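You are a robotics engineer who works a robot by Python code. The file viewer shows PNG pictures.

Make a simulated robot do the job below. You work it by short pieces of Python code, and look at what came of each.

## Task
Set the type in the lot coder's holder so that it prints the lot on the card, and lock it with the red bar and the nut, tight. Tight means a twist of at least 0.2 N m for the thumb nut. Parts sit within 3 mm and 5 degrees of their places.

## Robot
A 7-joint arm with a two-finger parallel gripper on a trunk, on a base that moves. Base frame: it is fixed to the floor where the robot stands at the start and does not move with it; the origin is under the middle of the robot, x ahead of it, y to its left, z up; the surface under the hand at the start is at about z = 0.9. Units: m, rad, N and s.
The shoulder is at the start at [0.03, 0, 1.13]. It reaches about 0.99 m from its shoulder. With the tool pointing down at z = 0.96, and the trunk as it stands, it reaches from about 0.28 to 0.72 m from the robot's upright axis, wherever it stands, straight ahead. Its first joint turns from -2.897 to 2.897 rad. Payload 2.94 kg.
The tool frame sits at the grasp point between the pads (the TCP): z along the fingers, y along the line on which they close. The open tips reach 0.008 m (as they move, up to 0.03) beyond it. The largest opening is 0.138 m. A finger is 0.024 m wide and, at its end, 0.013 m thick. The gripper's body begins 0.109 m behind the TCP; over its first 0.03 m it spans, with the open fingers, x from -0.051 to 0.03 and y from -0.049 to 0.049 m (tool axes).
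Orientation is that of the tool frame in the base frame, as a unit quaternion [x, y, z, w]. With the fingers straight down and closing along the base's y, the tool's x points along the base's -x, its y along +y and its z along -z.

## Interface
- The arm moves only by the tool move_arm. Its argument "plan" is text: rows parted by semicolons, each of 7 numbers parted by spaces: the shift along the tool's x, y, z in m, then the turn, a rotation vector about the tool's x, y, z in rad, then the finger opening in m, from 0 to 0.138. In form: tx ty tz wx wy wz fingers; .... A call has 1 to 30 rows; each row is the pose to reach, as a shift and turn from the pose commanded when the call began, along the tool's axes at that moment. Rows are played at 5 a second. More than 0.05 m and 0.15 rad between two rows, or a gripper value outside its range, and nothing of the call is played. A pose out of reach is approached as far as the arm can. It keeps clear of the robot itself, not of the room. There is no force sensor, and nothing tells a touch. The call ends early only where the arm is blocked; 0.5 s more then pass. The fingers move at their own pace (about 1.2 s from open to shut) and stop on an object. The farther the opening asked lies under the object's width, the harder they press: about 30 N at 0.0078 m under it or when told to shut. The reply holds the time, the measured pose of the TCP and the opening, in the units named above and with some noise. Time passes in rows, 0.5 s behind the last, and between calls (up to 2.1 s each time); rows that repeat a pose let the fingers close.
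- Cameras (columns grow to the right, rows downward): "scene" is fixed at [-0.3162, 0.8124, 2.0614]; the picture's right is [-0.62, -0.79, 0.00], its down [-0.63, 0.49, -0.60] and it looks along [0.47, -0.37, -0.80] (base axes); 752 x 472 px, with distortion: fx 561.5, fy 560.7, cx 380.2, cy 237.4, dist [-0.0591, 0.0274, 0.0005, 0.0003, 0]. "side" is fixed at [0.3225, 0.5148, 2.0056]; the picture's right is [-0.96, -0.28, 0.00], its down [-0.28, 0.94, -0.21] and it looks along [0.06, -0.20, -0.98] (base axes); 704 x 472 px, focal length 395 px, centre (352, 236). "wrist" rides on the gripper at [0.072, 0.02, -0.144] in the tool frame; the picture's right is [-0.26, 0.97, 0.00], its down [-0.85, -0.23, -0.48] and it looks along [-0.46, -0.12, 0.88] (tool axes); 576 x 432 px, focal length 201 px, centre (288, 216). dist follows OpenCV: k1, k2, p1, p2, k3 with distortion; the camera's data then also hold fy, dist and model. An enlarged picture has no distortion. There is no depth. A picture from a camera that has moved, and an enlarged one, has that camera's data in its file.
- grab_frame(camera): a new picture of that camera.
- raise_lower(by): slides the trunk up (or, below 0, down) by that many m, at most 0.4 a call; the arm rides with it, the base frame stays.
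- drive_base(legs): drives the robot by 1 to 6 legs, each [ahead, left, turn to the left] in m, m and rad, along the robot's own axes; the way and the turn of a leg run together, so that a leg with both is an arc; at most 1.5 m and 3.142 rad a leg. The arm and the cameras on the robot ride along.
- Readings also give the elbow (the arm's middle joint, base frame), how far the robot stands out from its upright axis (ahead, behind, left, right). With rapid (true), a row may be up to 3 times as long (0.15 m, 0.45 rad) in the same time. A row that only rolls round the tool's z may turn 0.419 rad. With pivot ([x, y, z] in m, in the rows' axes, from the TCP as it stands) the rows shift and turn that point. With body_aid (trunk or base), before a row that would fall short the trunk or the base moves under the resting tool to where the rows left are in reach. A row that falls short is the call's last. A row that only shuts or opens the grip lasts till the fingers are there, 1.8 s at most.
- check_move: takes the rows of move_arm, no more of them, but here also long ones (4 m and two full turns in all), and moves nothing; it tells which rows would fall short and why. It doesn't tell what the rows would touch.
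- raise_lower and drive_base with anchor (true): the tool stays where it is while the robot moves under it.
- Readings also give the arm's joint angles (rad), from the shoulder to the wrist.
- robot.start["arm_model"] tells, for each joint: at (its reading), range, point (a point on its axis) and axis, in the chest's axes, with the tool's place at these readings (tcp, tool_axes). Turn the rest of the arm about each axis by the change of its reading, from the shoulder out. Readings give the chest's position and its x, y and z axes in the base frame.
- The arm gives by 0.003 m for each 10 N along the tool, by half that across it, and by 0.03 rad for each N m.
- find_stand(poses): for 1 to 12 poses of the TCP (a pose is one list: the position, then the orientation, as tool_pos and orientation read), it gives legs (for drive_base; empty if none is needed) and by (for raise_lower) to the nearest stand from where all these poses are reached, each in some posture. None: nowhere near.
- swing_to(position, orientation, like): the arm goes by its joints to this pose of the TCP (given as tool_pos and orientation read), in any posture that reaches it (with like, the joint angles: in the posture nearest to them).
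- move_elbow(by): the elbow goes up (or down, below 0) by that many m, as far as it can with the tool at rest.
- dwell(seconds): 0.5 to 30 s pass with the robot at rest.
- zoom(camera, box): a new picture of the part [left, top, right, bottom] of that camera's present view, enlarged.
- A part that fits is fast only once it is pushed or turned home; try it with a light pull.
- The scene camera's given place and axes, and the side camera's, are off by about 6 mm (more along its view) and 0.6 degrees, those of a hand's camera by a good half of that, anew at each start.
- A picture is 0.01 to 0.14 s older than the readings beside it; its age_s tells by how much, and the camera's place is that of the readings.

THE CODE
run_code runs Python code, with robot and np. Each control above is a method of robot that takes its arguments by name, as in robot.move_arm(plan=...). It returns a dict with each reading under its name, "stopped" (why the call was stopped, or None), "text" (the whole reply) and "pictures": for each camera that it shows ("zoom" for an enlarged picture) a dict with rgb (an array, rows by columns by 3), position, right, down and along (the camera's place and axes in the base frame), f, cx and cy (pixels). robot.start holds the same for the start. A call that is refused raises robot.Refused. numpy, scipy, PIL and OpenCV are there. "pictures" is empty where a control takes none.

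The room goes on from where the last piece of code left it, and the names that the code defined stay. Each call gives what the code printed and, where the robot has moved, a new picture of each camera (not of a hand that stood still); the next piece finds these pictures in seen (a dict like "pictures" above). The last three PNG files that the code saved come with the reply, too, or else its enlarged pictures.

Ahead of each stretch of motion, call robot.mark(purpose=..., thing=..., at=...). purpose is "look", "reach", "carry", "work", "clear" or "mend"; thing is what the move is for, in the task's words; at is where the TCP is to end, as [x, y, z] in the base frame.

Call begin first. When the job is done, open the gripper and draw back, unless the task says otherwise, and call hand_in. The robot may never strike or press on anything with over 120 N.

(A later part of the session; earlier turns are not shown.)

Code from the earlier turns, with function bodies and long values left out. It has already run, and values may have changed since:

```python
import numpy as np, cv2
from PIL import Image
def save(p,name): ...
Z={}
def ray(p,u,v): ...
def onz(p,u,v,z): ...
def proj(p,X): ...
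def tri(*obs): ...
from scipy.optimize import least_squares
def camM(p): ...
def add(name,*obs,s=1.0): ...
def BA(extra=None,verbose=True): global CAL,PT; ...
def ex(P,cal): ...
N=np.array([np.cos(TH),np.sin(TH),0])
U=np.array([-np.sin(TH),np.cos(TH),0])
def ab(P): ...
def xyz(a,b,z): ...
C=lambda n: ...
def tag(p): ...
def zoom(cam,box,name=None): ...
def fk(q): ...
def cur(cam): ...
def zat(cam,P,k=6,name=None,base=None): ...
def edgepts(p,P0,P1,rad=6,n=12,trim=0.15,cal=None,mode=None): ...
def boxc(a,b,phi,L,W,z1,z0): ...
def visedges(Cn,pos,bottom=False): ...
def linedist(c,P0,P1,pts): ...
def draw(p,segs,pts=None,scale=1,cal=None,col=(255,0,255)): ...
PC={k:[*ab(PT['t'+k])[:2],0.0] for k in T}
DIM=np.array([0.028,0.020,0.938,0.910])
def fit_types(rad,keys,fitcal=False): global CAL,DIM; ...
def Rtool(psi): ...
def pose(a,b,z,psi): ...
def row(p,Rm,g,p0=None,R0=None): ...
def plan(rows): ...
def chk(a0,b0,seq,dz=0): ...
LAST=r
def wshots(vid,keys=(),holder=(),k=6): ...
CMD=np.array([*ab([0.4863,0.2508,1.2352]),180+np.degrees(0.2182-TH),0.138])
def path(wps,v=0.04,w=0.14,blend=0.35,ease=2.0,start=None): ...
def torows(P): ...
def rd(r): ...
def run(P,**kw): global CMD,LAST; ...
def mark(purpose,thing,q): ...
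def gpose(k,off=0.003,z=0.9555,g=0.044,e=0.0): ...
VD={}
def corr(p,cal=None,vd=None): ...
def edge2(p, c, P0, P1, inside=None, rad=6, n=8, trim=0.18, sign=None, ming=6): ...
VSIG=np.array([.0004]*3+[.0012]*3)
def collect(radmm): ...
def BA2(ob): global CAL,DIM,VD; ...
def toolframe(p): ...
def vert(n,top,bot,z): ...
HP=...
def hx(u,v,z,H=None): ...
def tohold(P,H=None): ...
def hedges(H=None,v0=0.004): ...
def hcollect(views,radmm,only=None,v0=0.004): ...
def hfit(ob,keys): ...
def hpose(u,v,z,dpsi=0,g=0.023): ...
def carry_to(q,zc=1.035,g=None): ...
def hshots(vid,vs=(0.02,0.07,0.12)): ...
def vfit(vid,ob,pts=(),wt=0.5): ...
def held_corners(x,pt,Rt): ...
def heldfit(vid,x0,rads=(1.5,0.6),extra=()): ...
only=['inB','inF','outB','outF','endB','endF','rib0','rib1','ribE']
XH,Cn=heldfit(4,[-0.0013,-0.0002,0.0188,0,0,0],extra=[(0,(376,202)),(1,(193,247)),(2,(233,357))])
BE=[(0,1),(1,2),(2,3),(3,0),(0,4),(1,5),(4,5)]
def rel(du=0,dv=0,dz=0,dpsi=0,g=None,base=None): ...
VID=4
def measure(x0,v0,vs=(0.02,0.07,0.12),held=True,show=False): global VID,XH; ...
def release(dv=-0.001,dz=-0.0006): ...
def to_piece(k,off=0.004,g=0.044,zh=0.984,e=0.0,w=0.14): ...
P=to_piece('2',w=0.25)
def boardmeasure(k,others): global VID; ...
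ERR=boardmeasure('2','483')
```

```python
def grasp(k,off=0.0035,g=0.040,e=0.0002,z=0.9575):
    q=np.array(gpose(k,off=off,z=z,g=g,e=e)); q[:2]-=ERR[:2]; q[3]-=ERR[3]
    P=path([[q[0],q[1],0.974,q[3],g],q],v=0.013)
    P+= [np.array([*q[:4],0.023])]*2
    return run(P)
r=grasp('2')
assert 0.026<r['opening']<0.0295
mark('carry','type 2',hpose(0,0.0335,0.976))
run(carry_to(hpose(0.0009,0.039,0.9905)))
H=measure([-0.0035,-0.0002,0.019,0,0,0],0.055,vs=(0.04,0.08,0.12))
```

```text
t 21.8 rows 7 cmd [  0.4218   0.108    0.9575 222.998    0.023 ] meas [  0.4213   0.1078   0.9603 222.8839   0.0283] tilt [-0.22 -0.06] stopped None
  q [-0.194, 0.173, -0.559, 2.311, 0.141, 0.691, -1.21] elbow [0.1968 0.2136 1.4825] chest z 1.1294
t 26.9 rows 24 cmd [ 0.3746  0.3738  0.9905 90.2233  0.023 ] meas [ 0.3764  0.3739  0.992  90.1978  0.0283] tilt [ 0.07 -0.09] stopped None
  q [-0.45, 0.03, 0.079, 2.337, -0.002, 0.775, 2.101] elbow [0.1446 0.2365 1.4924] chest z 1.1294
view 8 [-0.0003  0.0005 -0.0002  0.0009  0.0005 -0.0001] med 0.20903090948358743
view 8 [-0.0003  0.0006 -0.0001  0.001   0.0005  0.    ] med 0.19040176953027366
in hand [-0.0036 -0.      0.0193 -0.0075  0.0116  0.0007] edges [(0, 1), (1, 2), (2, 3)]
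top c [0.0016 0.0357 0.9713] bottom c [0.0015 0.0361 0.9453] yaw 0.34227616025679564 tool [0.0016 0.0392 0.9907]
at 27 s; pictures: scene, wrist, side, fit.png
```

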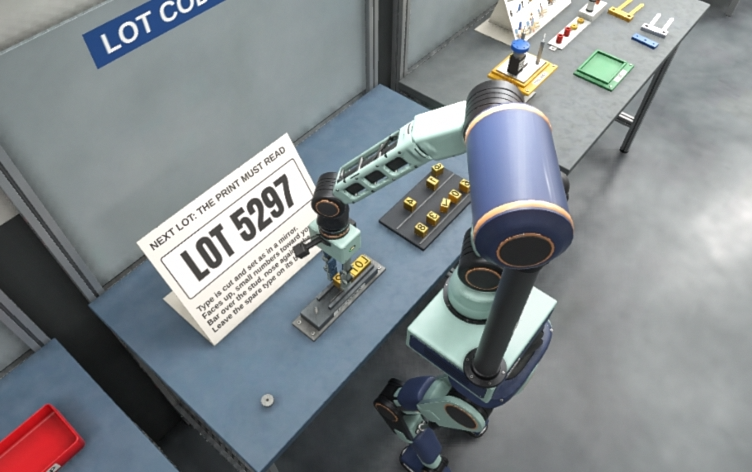

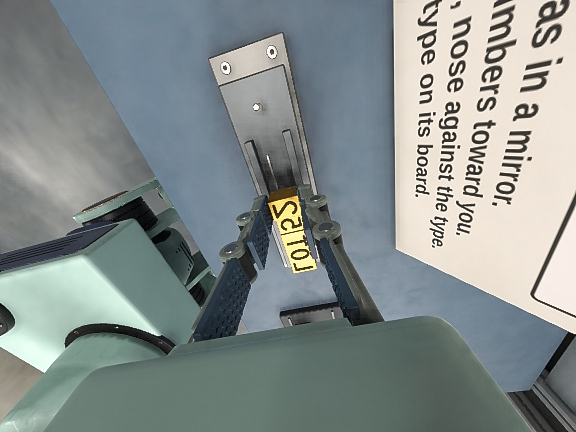

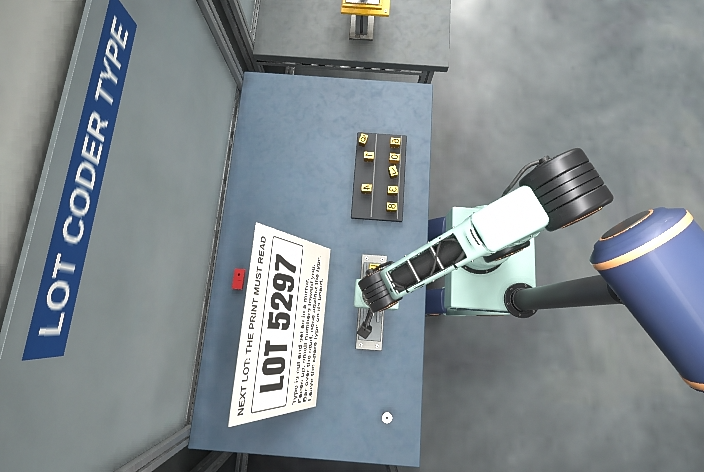

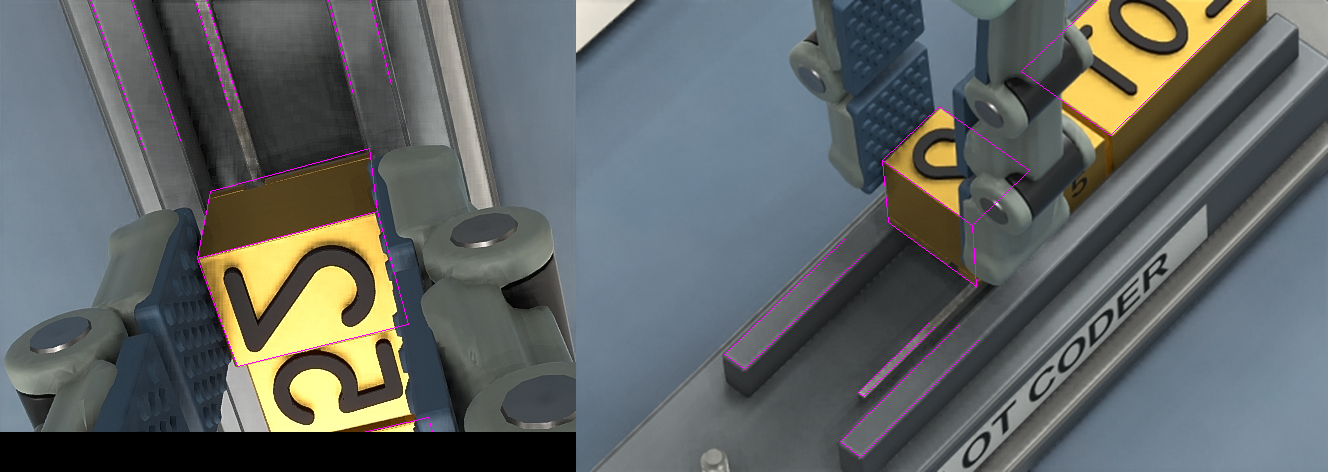

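```python
run([rel(-0.0015,-0.001,-0.0008,dpsi=-0.15)])
H=measure(XH,0.055,vs=(0.04,0.08,0.12))
```

```text
t 27.4 rows 1 cmd [ 0.3731  0.3728  0.9897 90.0733  0.023 ] meas [ 0.3736  0.3714  0.9911 90.1979  0.0283] tilt [0. 0.] stopped None
  q [-0.45, 0.024, 0.079, 2.344, -0.002, 0.773, 2.1] elbow [0.141  0.2332 1.49  ] chest z 1.1294
view 9 [-0.0008  0.0004 -0.      0.0007  0.0014 -0.0004] med 0.16733296513654444
view 9 [-0.0008  0.0004 -0.      0.0007  0.0014 -0.0004] med 0.17113158121124955
in hand [-0.0037 -0.0001  0.0195 -0.008   0.0071  0.0005] edges [(0, 1), (1, 2), (2, 3)]
top c [-0.0001  0.0341  0.9708] bottom c [-0.0001  0.0344  0.9448] yaw 0.46668558500476365 tool [-0.0001  0.0377  0.9903]
at 27 s; pictures: scene, wrist, side, fit.png
```

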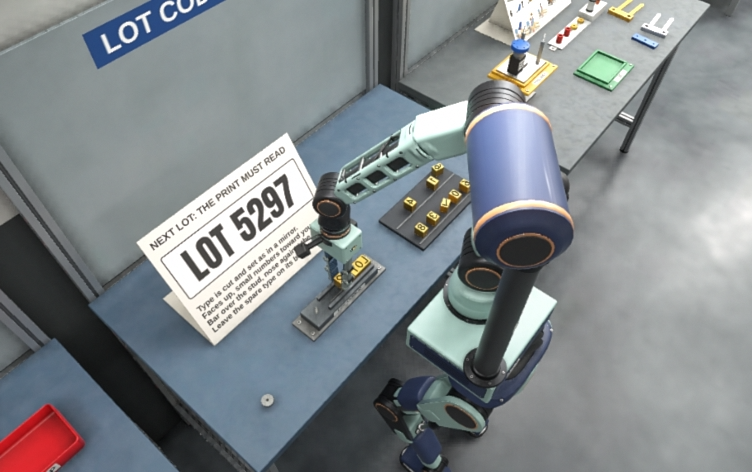

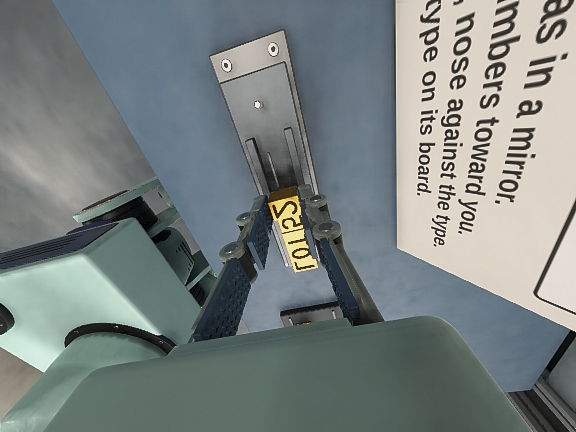

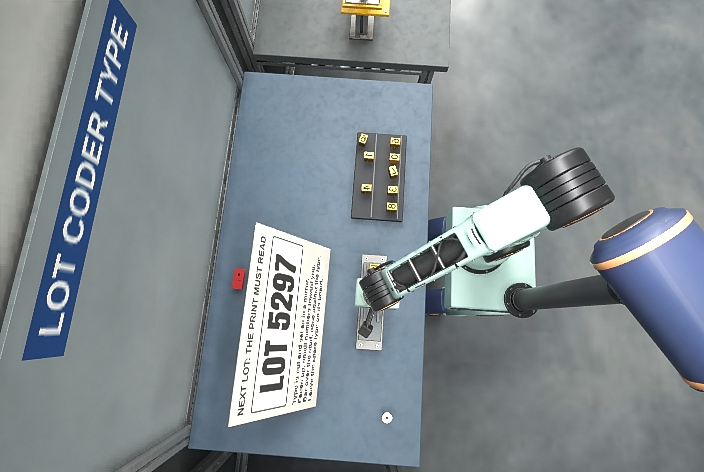

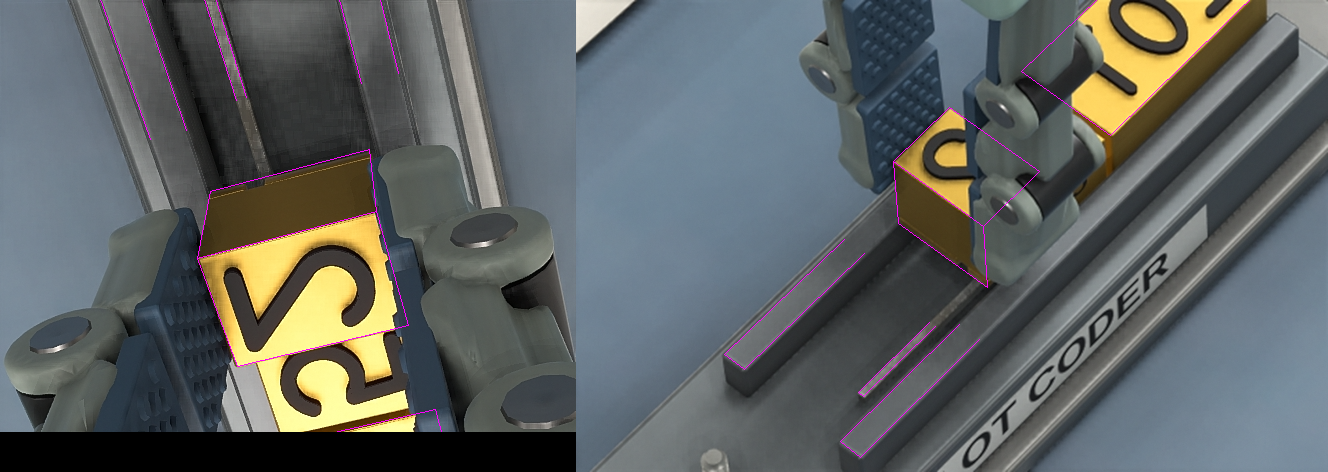

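```python
def insert(H,vt,du=0.0):
    b=H[4:].mean(0); dz=0.9315-b[2]-0.0003; dv=vt-H.mean(0)[1]-0.0012
    return [rel(du,0,-0.0025),rel(du,0.1*dv,0.5*dz),rel(du,0.25*dv,0.82*dz),rel(du,0.55*dv,dz+0.0006),rel(du,0.85*dv,dz+0.0004),rel(du,dv,dz)]
run(insert(H,0.030))
H=measure(XH,0.052,vs=(0.04,0.08,0.12))
```

```text
t 28.9 rows 6 cmd [ 0.3731  0.3673  0.9761 90.0733  0.023 ] meas [ 0.3737  0.3671  0.9783 90.2872  0.0283] tilt [0.02 0.16] stopped None
  q [-0.442, 0.045, 0.072, 2.368, 0.0, 0.726, 2.086] elbow [0.1489 0.2409 1.489 ] chest z 1.1295
view 10 [-0.0009  0.0006  0.0003  0.0007  0.0016 -0.0006] med 0.2000667540712892
view 10 [-0.001   0.0005  0.0003  0.0007  0.0016 -0.0004] med 0.2370863120080769
in hand [-0.0038 -0.0001  0.0197 -0.0057  0.0075  0.0005] edges [(0, 1), (1, 2), (2, 3)]
top c [-0.0002  0.0296  0.9572] bottom c [-0.0002  0.0299  0.9312] yaw 0.2789521369275823 tool [-0.      0.0333  0.977 ]
at 29 s; pictures: scene, wrist, side, fit.png
```

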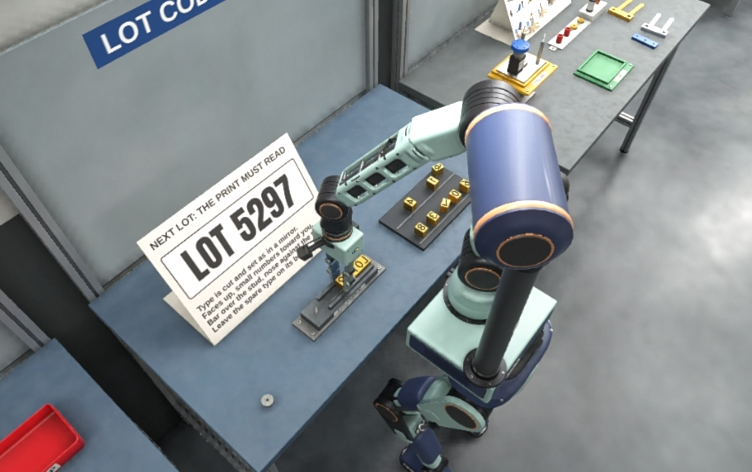

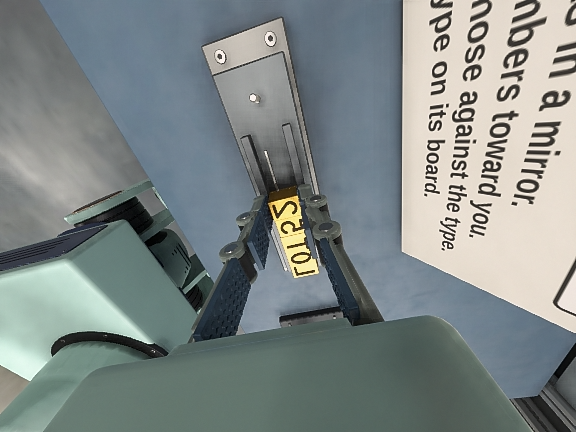

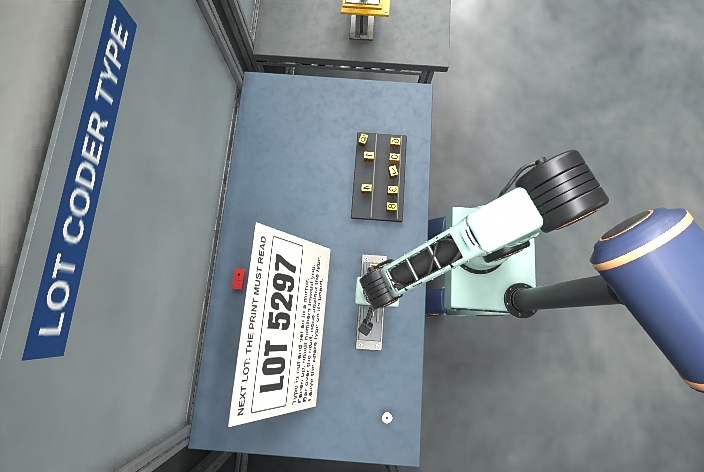

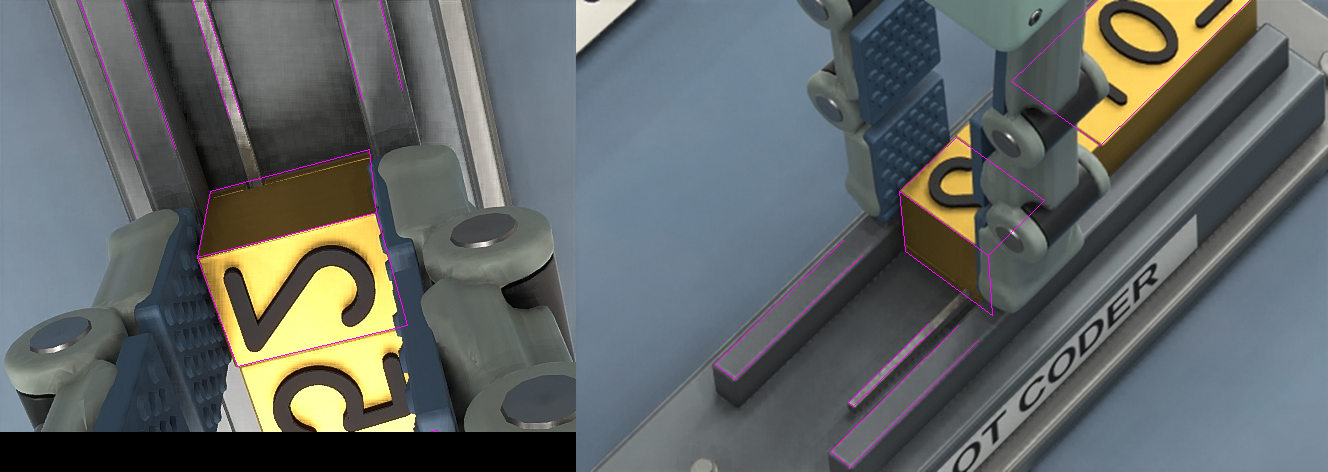

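```python
mark('clear','type 2',CMD)
run([rel(g=0.038)])
mark('reach','type 9',gpose('9'))
run(to_piece('9',g=0.040,off=0.0035))
ERR=boardmeasure('9','1607')
zat('wrist',xyz(*PC['9'][:2],0.93),6)
```

```text
t 29.5 rows 1 cmd [ 0.3731  0.3673  0.9761 90.0733  0.038 ] meas [ 0.3735  0.3667  0.9777 90.1978  0.0377] tilt [-0.06  0.25] stopped None
  q [-0.442, 0.044, 0.072, 2.372, 0.0, 0.726, 2.086] elbow [0.1491 0.2369 1.4876] chest z 1.1295
t 33.2 rows 16 cmd [  0.4281  -0.0925   0.984  164.0998   0.04  ] meas [  0.4268  -0.091    0.988  163.9591   0.0401] tilt [-0.06 -0.22] stopped None
  q [0.307, 0.389, -0.55, 1.927, 0.255, 0.892, -0.696] elbow [0.2561 0.1474 1.4541] chest z 1.1299
view [ 0.0002  0.001   0.0009  0.0014 -0.0004  0.0013] med 0.22299187737539022 actual [  0.4269  -0.0919   0.9863 163.7782] actual-cmd [-0.0012  0.0006  0.0023 -0.3215]
at 33 s; pictures: scene, wrist, side, fit.png
```

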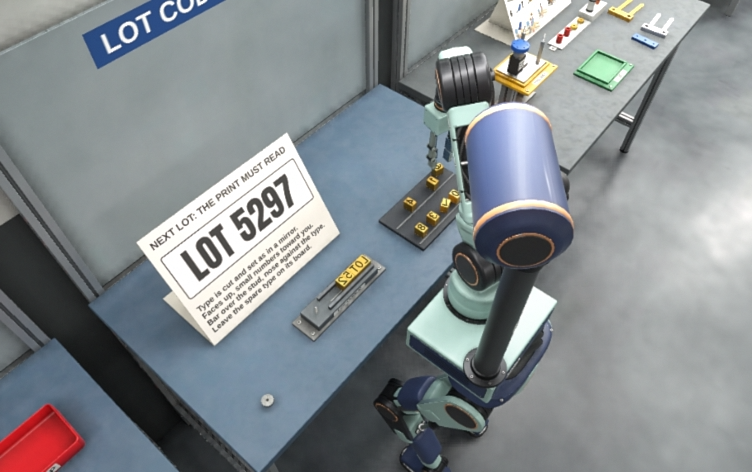

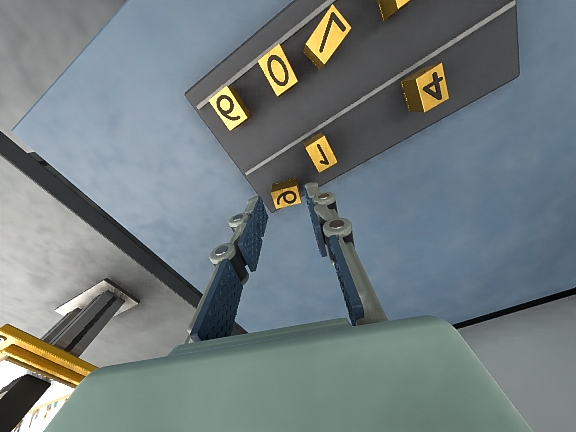

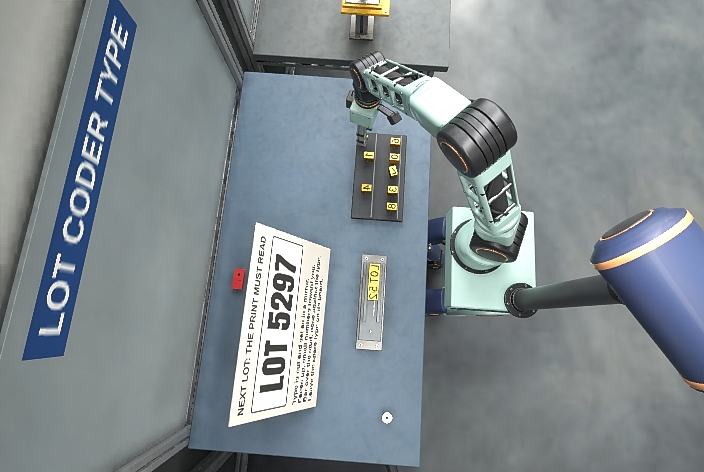

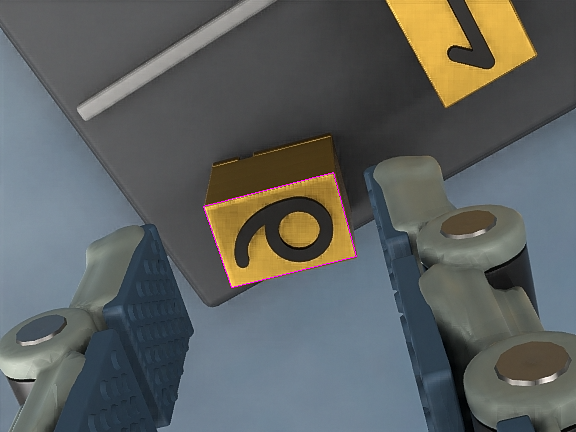

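```python
ERR=np.array([-0.0008,-0.0003,0,-0.15])
r=grasp('9',g=0.038,z=0.957)
assert 0.026<r['opening']<0.0295
mark('carry','type 9',hpose(0,0.0535,0.976))
run(carry_to(hpose(0.0,0.0585,0.990)))
only=['inB','inF','outB','outF','endB','endF','rib0','rib1','ribE']
H=measure([-0.0035,-0.0002,0.0193,0,0,0],0.072,vs=(0.06,0.09,0.12))
```

```text
t 35.5 rows 7 cmd [  0.4289  -0.092    0.957  164.2498   0.023 ] meas [  0.4282  -0.0917   0.9591 164.0736   0.0279] tilt [-0.03 -0.11] stopped None
  q [0.332, 0.44, -0.524, 1.948, 0.291, 0.826, -0.73] elbow [0.2703 0.1393 1.4424] chest z 1.1299
t 40.0 rows 21 cmd [ 0.3736  0.3933  0.99   90.2233  0.023 ] meas [ 0.3739  0.3909  0.9919 90.4484  0.0279] tilt [-0.16  0.02] stopped None
  q [-0.428, 0.049, 0.155, 2.313, -0.009, 0.782, 2.159] elbow [0.1491 0.2377 1.492 ] chest z 1.1299
view 12 [-0.0003 -0.0004  0.0001 -0.0006  0.0007  0.0001] med 0.29351208483359875
view 12 [-0.0003 -0.0004  0.0001 -0.0007  0.0007  0.0001] med 0.27567703559890294
in hand [-0.0039 -0.0001  0.0194  0.0004  0.0044 -0.0002] edges [(0, 1), (1, 2), (2, 3)]
top c [-0.0008  0.0535  0.9725] bottom c [-0.0008  0.0537  0.9465] yaw 0.07199160928544407 tool [-0.0007  0.0574  0.9919]
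at 40 s; pictures: scene, wrist, side, fit.png
```

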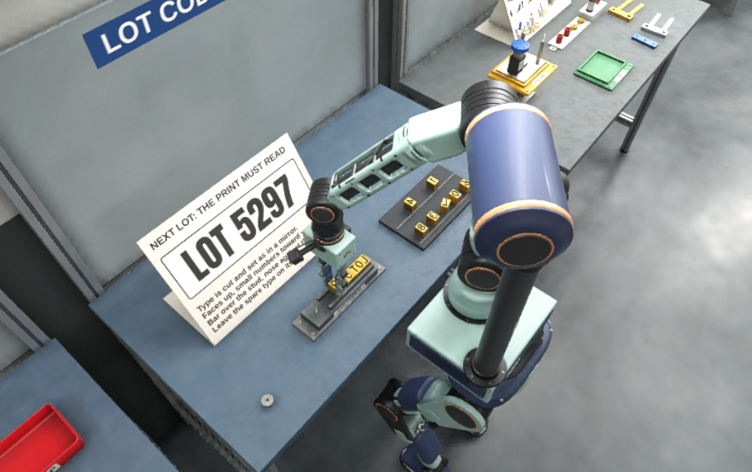

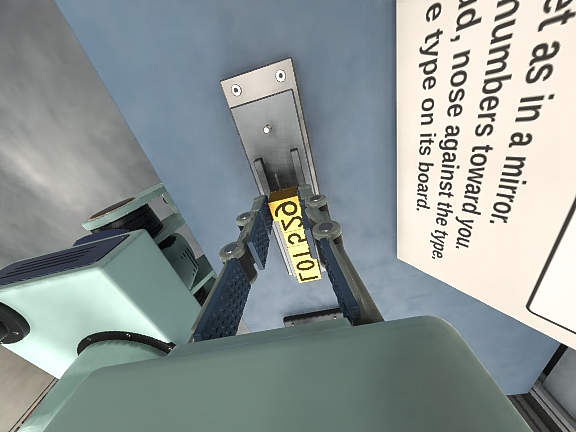

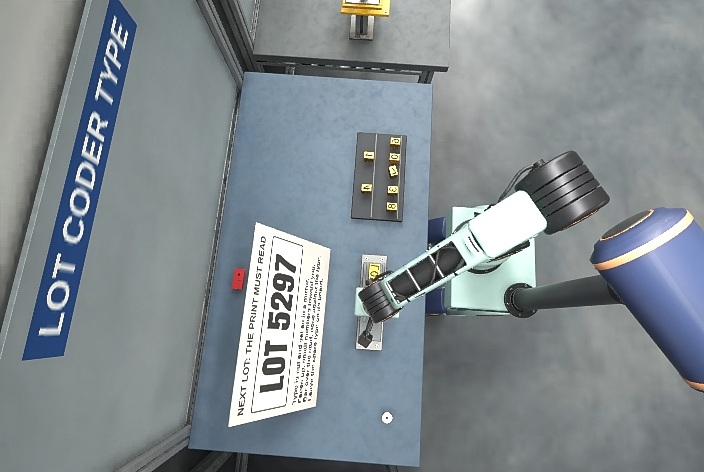

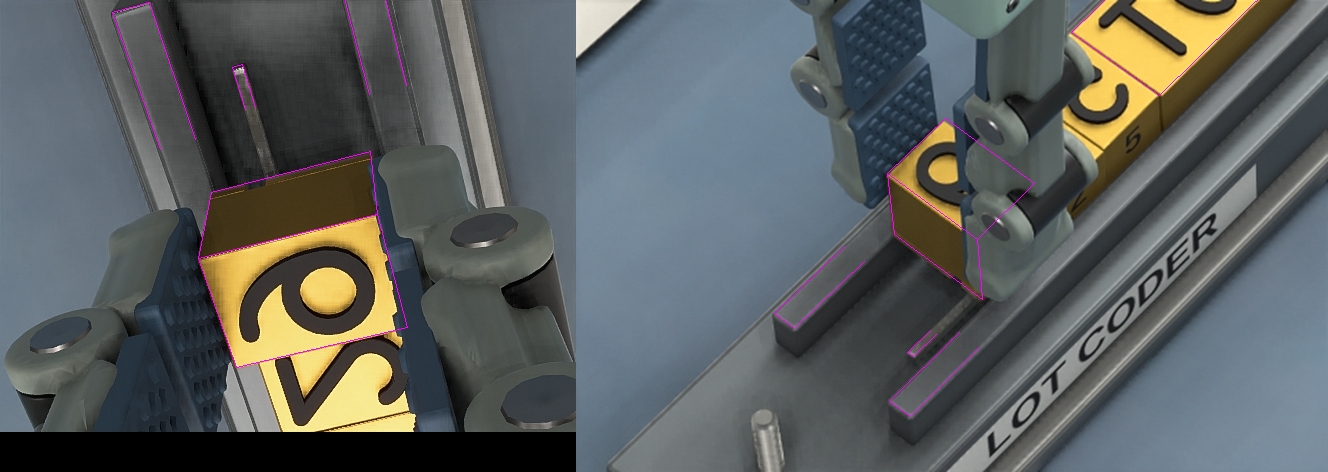

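```python
run([rel(0.0006,0,-0.0012)])
H=measure(XH,0.072,vs=(0.06,0.09,0.12))
u=H[4:].mean(0)[0]
if abs(u)<0.00045:
    run(insert(H,0.0498,du=-u*0.7))
    H=measure(XH,0.069,vs=(0.06,0.09,0.12))
```

```text
t 40.7 rows 1 cmd [ 0.3742  0.3933  0.9888 90.2233  0.023 ] meas [ 0.3747  0.3917  0.9896 90.359   0.0279] tilt [-0.16  0.02] stopped None
  q [-0.428, 0.056, 0.155, 2.311, -0.009, 0.778, 2.159] elbow [0.1517 0.2433 1.489 ] chest z 1.1299
view 13 [-0.0008  0.0002 -0.0001  0.0004  0.0015 -0.0003] med 0.1602773144461094
view 13 [-0.0008  0.0001 -0.0001  0.0003  0.0015 -0.0002] med 0.18048294611612514
in hand [-0.004  -0.0002  0.0196 -0.0027  0.0039  0.0003] edges [(0, 1), (1, 2), (2, 3)]
top c [0.0007 0.0534 0.9711] bottom c [0.0006 0.0536 0.9451] yaw 0.1791084884616902 tool [0.0009 0.0574 0.9907]
at 41 s; pictures: scene, wrist, side, fit.png
```

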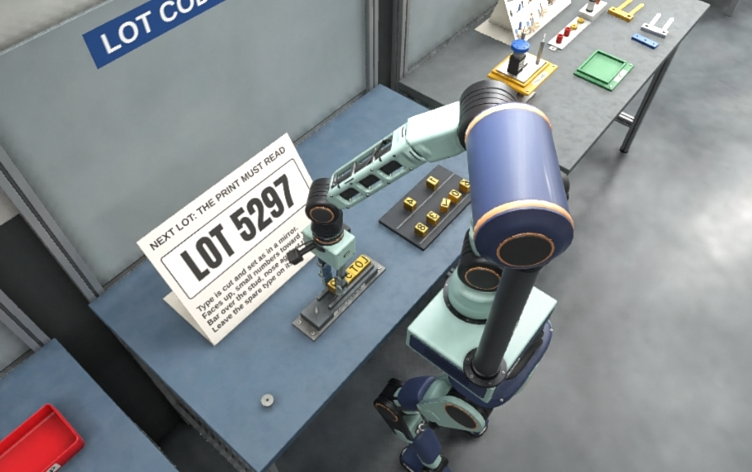

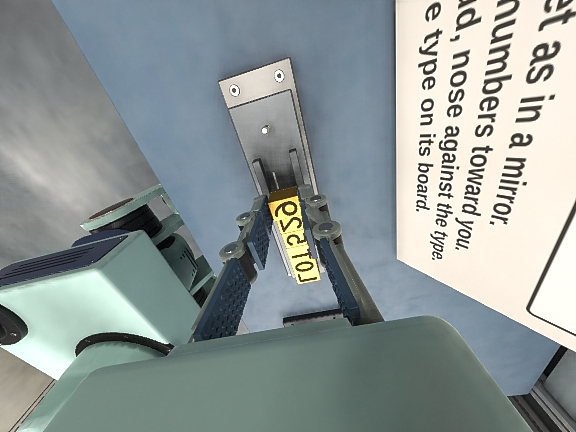

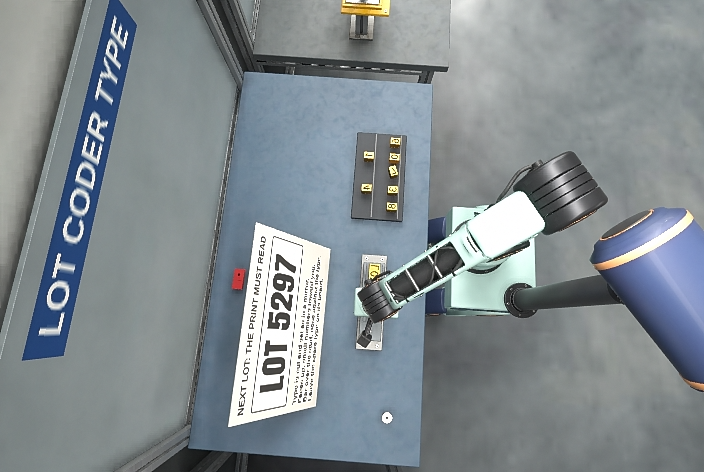

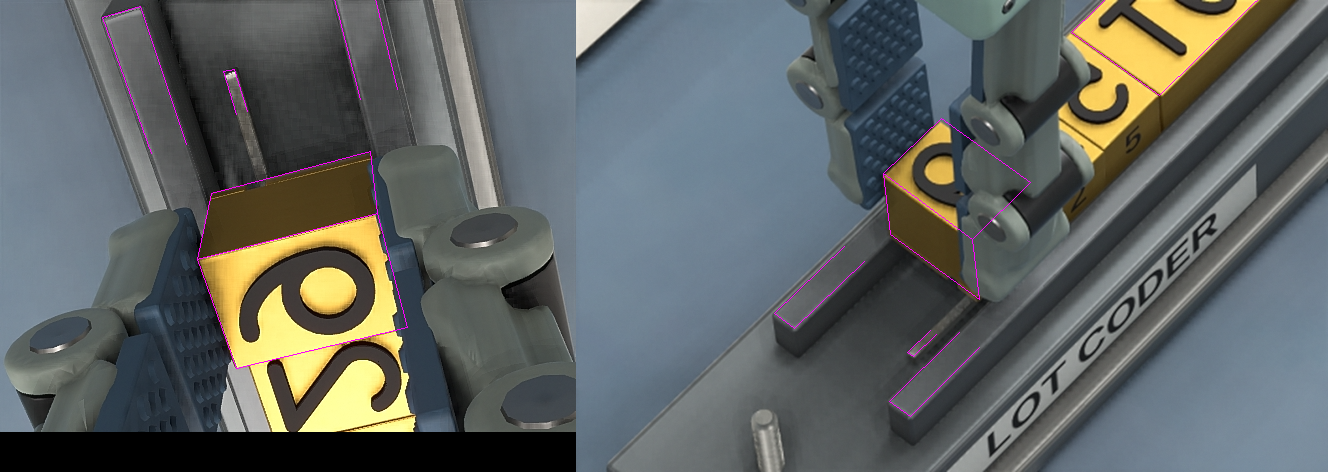

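```python
run([rel(-0.0006,0,-0.0005)]+insert(H,0.0498,du=-0.0006))
H=measure(XH,0.069,vs=(0.06,0.09,0.12))
```

```text
t 42.5 rows 7 cmd [ 0.3736  0.3884  0.9749 90.2233  0.023 ] meas [ 0.3734  0.3901  0.9777 90.3589  0.0279] tilt [-0.07  0.09] stopped None
  q [-0.424, 0.077, 0.152, 2.335, -0.016, 0.731, 2.155] elbow [0.1589 0.2421 1.4876] chest z 1.1299
view 14 [-0.0003 -0.0001 -0.0001  0.      0.0004 -0.    ] med 0.17560834937260295
view 14 [-0.0002 -0.      0.0002 -0.0001  0.0005 -0.    ] med 0.19759808203008056
in hand [-0.004  -0.0002  0.0196 -0.001  -0.0005  0.0001] edges [(0, 1), (1, 2), (2, 3)]
top c [-0.0004  0.05    0.9565] bottom c [-0.0004  0.05    0.9305] yaw 0.1657722128793878 tool [-0.0002  0.054   0.976 ]
at 42 s; pictures: scene, wrist, side, fit.png
```

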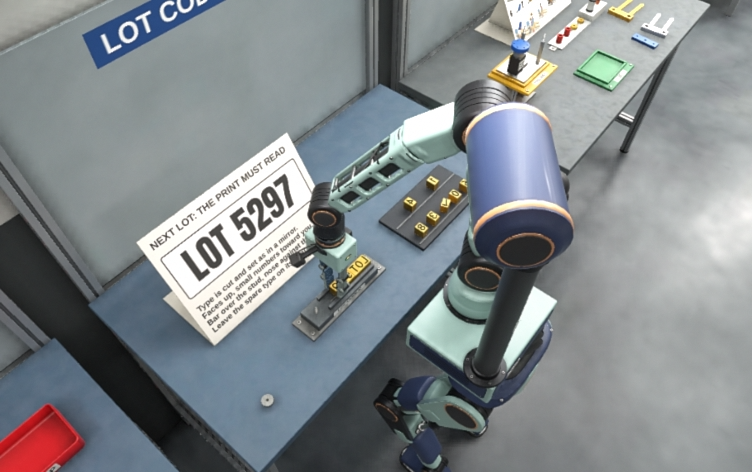

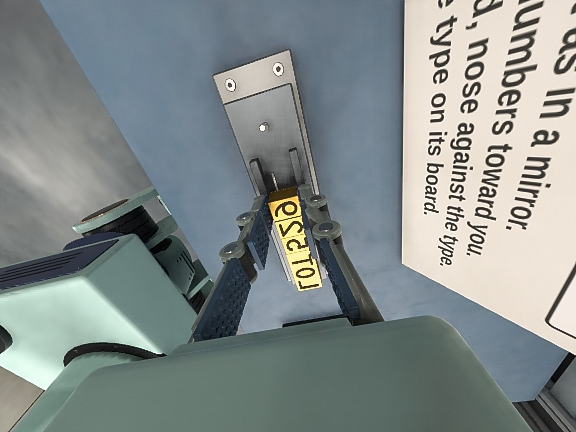

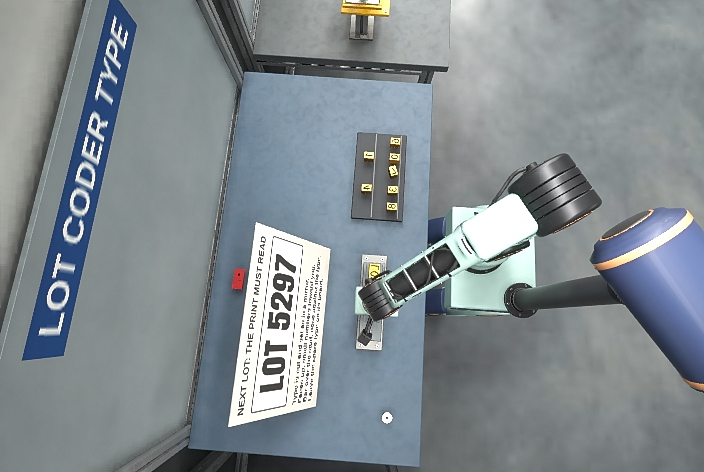

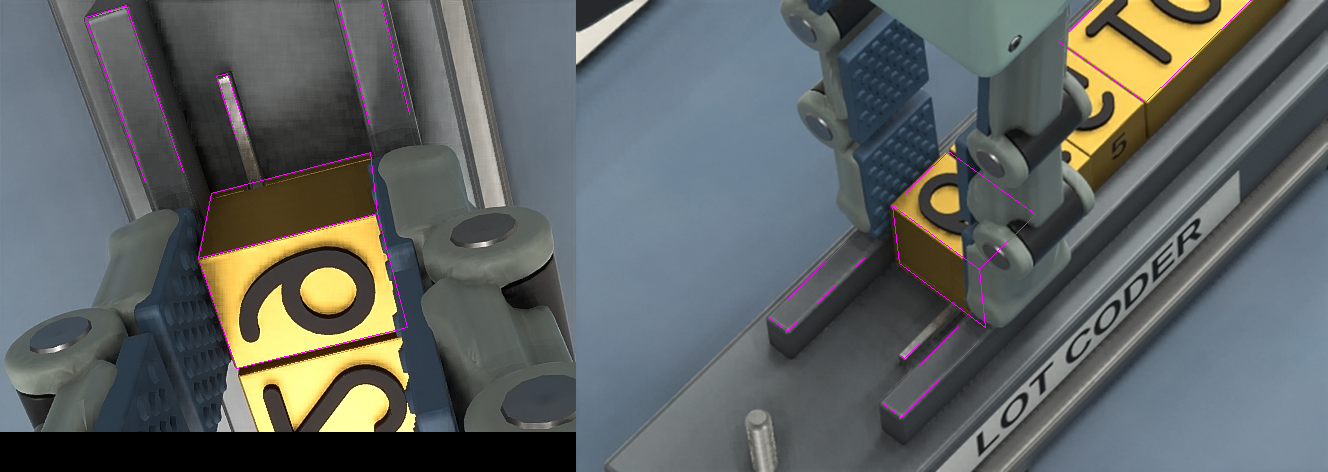

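```python
n=f'g{VID}'
print(tohold(onz(C(n),243,377,0.957)),tohold(onz(C(n),238,368,0.957)))
zoom('wrist',[262,210,338,300],'t1')['vid']=VID
zat('scene',hx(0,0.02,0.95),14,'t2')
```

```text
[-0.0136  0.0387  0.957 ] [-0.0139  0.0405  0.957 ]
at 42 s; pictures: 225_zoom.png, 227_zoom.png
```

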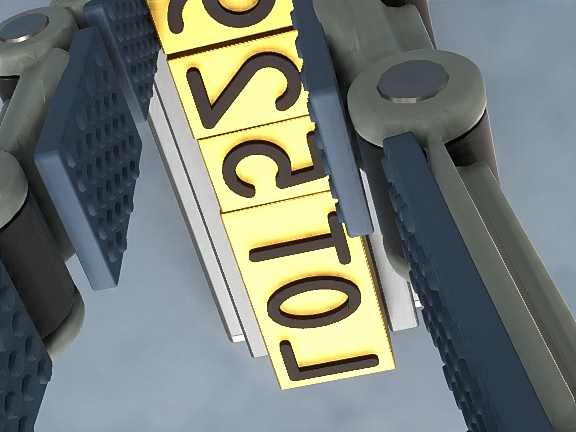

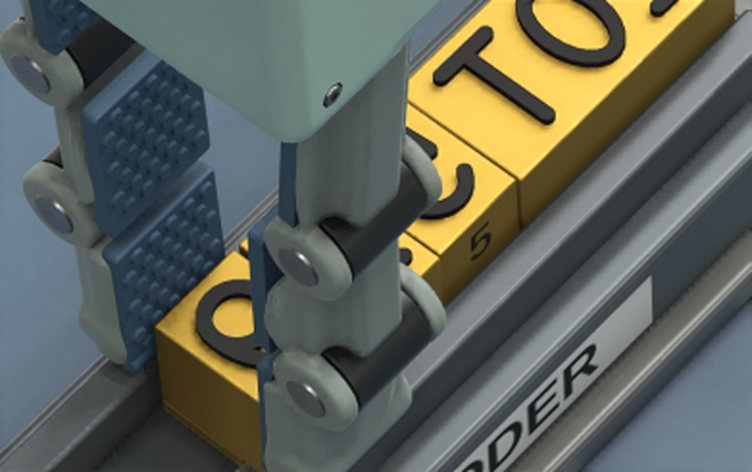

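```python
run([rel(0,-0.0018,0.0002),rel(0,-0.0018,0.0002),rel(0,-0.0018,0.0002,g=0.038)])
mark('reach','type 7',gpose('7'))
q=np.array(gpose('7',off=0.0025,z=0.974,g=0.033,e=0.001)); q[:2]+=[0.0005,0.0008]
top=q.copy(); top[2]=0.995
P=path([[CMD[0],CMD[1],1.015,CMD[3],0.038],[q[0],q[1],1.02,q[3],0.033],top],v=0.04,blend=0.9)+path([q],v=0.01,ease=1.0,start=top)+[q]
run(P)
ERR=boardmeasure('7','0368')
def fingerview(k,nb):
    n=f'p{k}_wrist{VID}'; pt,Rt=toolframe(Z[n]); g=LAST['opening']; segs=[]
    for kk in k+nb:
        Cn=boxc(*PC[kk],*DIM); print(kk,((Cn[:4]-pt)@Rt).round(4).tolist()); segs+=[(Cn[i],Cn[(i+1)%4]) for i in range(4)]
    for sg in (1,-1):
        F=np.array([[x,sg*y,0] for x,y in [(0.012,g/2),(-0.012,g/2),(-0.012,g/2+0.013),(0.012,g/2+0.013)]])@Rt.T+pt; F[:,2]=DIM[2]
        segs+=[(F[i],F[(i+1)%4]) for i in range(4)]
    draw(Z[n],segs,scale=2).save('fit.png')
fingerview('7','0')
```

```text
t 43.7 rows 3 cmd [ 0.3736  0.3866  0.9751 90.2233  0.038 ] meas [ 0.3724  0.387   0.9767 90.4483  0.0376] tilt [-0.07  0.09] stopped None
  q [-0.422, 0.075, 0.15, 2.339, -0.014, 0.731, 2.152] elbow [0.1584 0.2439 1.487 ] chest z 1.1299
t 48.2 rows 22 cmd [  0.3359   0.001    0.974  199.1659   0.033 ] meas [  0.3362  -0.0002   0.9765 199.0715   0.0339] tilt [ 0.13 -0.22] stopped None
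  q [-0.173, 0.101, -0.955, 2.354, 0.12, 0.73, -1.196] elbow [0.1648 0.1942 1.4865] chest z 1.1292
view [-0.0009  0.0001  0.0004 -0.0007  0.0009  0.0024] med 0.23243047861938182 actual [  0.3366  -0.0002   0.9758 199.038 ] actual-cmd [ 0.0007 -0.0012  0.0018 -0.1279]
7 [[0.0082, 0.0137, 0.0365], [0.0082, -0.0139, 0.0366], [-0.0113, -0.0139, 0.0365], [-0.0113, 0.0137, 0.0365]]
0 [[-0.0026, -0.0351, 0.0366], [0.0236, -0.0263, 0.0367], [0.0298, -0.0448, 0.0367], [0.0036, -0.0536, 0.0367]]
at 48 s; pictures: scene, wrist, side, fit.png
```

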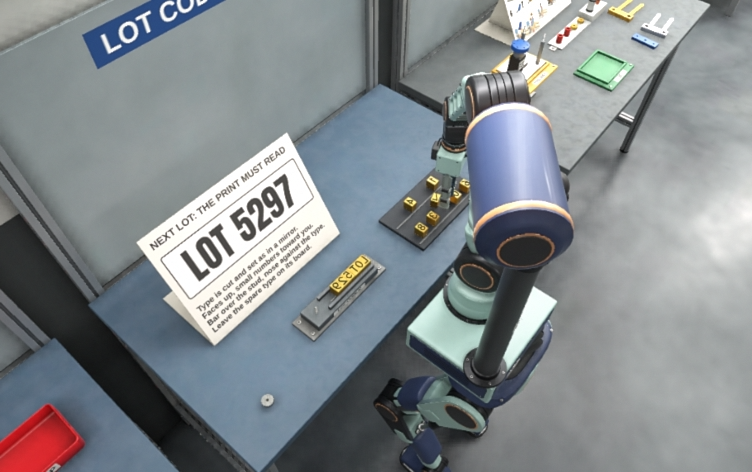

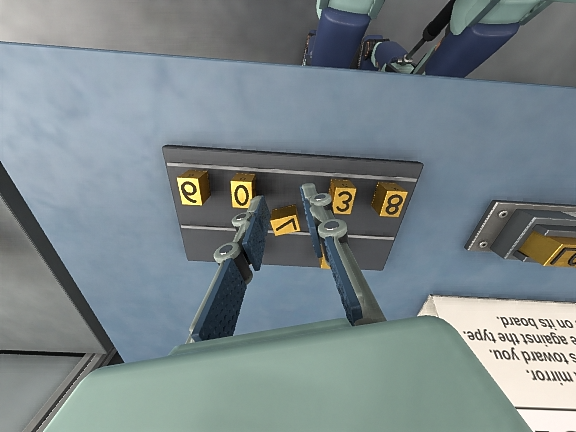

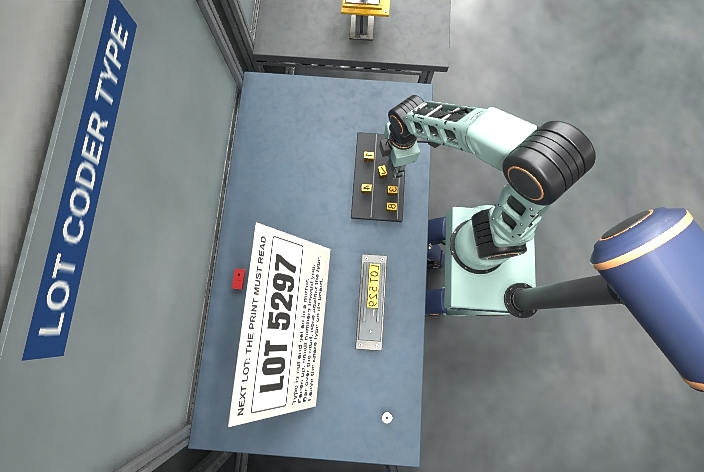

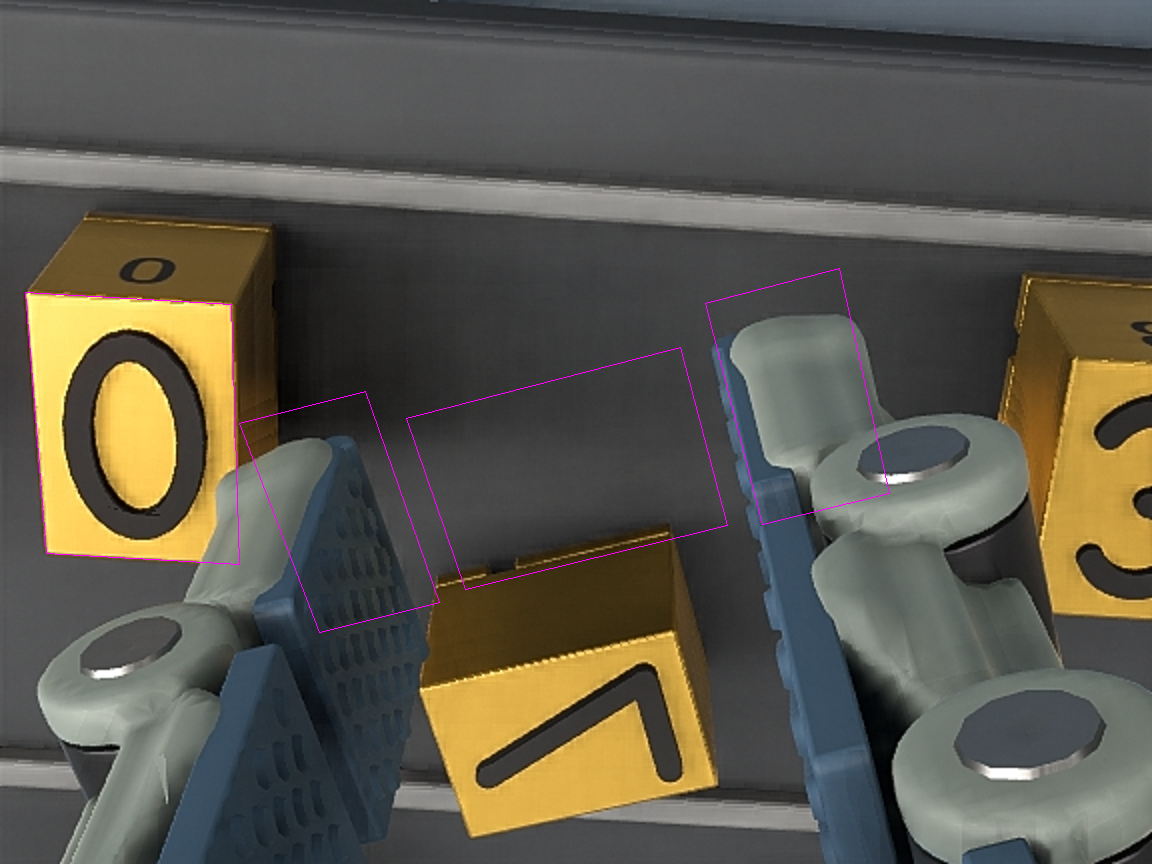

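```python
n=f'p7_wrist{VID}'
cs=[(209,344),(337,315),(358,393),(236,418)]
Pn=np.array([ab(onz(C(n),*c,DIM[2])) for c in cs]); e=np.roll(Pn,-1,0)-Pn
print(Pn.mean(0),np.linalg.norm(e,axis=1),np.degrees(np.arctan2(e[:,1],e[:,0])))
PC['7']=[*Pn.mean(0)[:2],np.arctan2(e[0,1]-e[2,1],e[0,0]-e[2,0])]
def refit(k,views,rads=(1.2,0.6)):
    for radmm in rads:
        ob=[]
        for n in views:
            Cn=boxc(*PC[k],*DIM); ce=Cn[:4].mean(0); c=C(n); rad=max(2.5,radmm*1e-3*c['f']/((ce-c['position'])@c['along']))
            for i in range(4):
                pts=edge2(Z[n],c,Cn[i],Cn[(i+1)%4],ce,rad=rad,n=6,ming=12)
                if len(pts)>3: ob.append((c,i,np.array(pts)))
        def res(x):
            Cn=boxc(*x,*DIM); return np.concatenate([linedist(c,Cn[i],Cn[(i+1)%4],p) for c,i,p in ob])
        o=least_squares(res,PC[k],loss='soft_l1',x_scale=1e-3); PC[k]=list(o.x)
    print(k,np.round(PC[k][:2],4),np.degrees(PC[k][2]),np.median(abs(o.fun)))
zat('wrist',xyz(*PC['7'][:2],0.935),6,'n7w')['vid']=VID
refit('7',['n7w'])
p=zoom('side',[320,125,440,225],'si_b2'); segs=[]
for k in '1460738':
    Cn=boxc(*PC[k],*DIM); segs+=[(Cn[i],Cn[(i+1)%4]) for i in range(4)]
draw(p,segs,scale=2).save('fit.png')
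draw(Z['n7w'],segs).save('fit2.png')
Image.fromarray(zat('scene',hx(0,0.03,0.95),7)['rgb']).save('fit3.png')
```

```text
[0.3685 0.0019 0.9392] [0.0276 0.0197 0.0273 0.0194] [ 108.4197   18.1929  -72.3064 -160.8392]
7 [0.3686 0.0019] 108.65059405983425 0.275406482071865
at 48 s; pictures: fit.png, fit2.png, fit3.png
```

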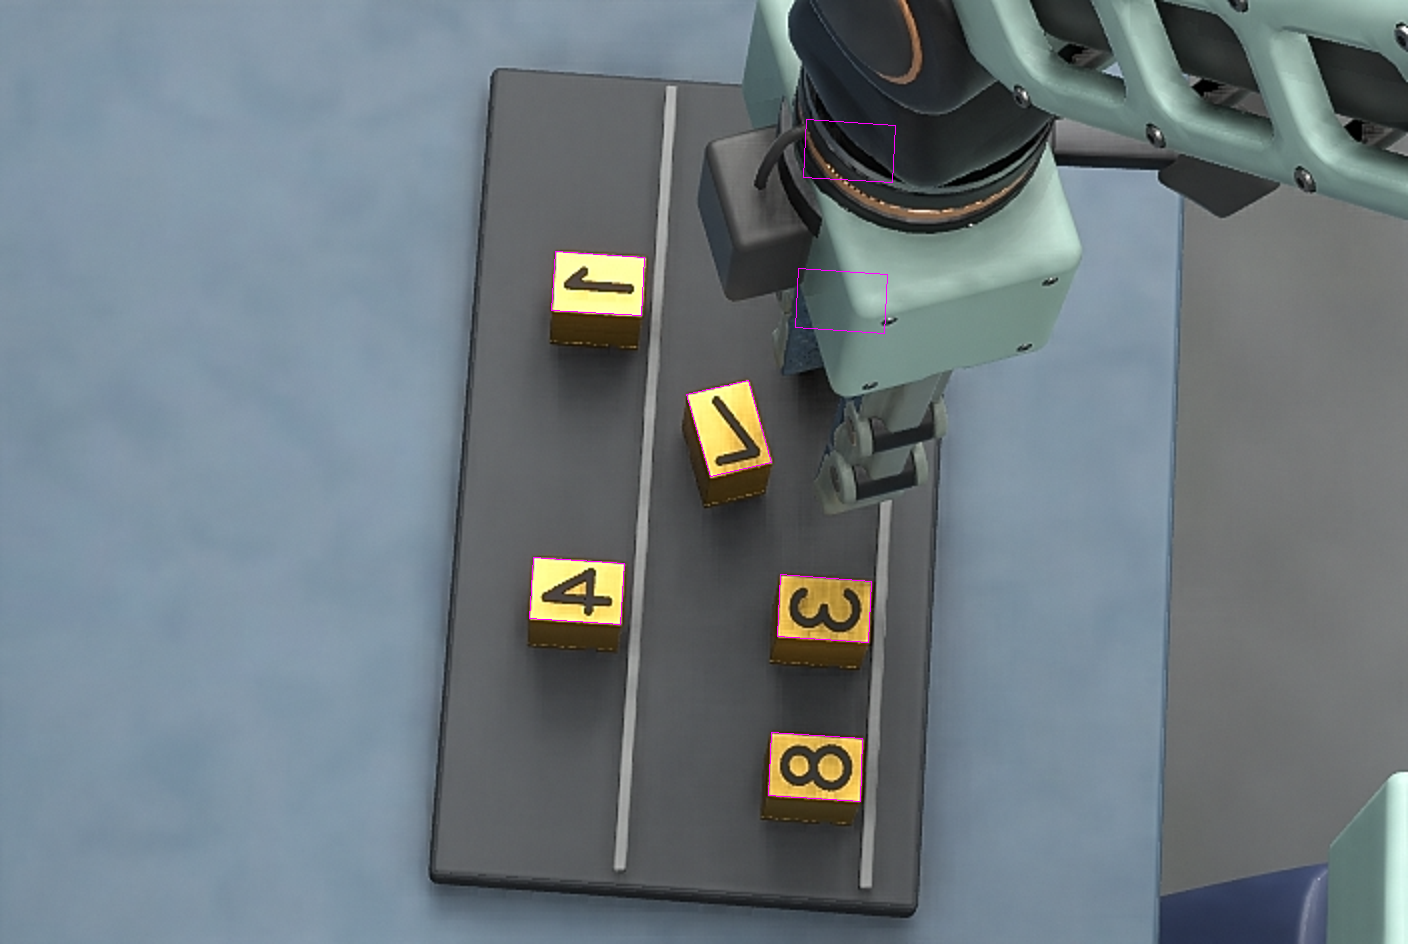

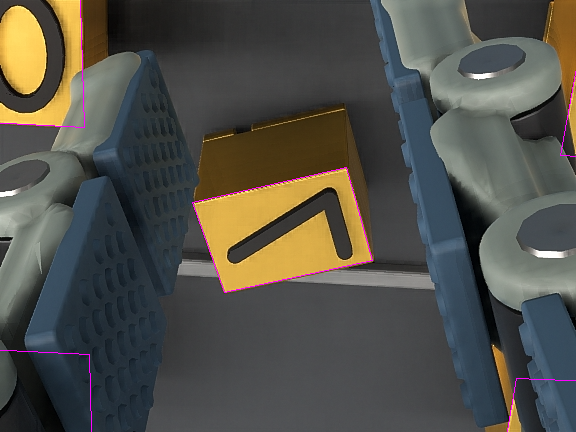

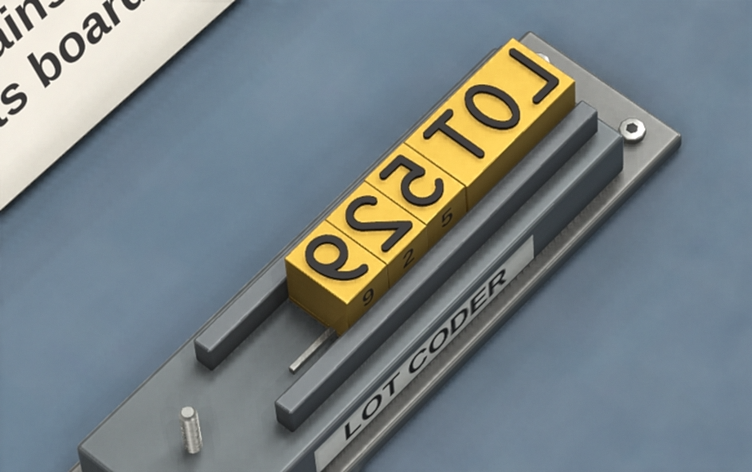

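```python
mark('reach','type 7',gpose('7'))
q=np.array(gpose('7',off=0.0035,z=0.975,g=0.039)); q[:2]-=[0.0003,-0.001]
run(path([q],v=0.02,ease=1.0))
ERR=boardmeasure('7','0368')
fingerview('7','0')
```

```text
t 49.6 rows 3 cmd [  0.365    0.0018   0.975  198.6506   0.039 ] meas [  0.3659   0.0006   0.9767 198.599    0.0388] tilt [0.11 0.01] stopped None
  q [-0.206, 0.192, -0.962, 2.286, 0.232, 0.757, -1.236] elbow [0.1962 0.2037 1.4793] chest z 1.1306
view [-0.0003  0.     -0.0006 -0.0007  0.0005  0.0017] med 0.1303814794307239 actual [  0.3658   0.0003   0.9767 198.5526] actual-cmd [ 0.0008 -0.0015  0.0017 -0.098 ]
7 [[0.0066, 0.0144, 0.0375], [0.0066, -0.0132, 0.0374], [-0.0129, -0.0132, 0.0374], [-0.0129, 0.0144, 0.0375]]
0 [[0.0251, -0.0264, 0.0374], [0.0513, -0.0178, 0.0374], [0.0573, -0.0364, 0.0374], [0.0311, -0.0449, 0.0374]]
at 50 s; pictures: scene, wrist, side, fit.png
```

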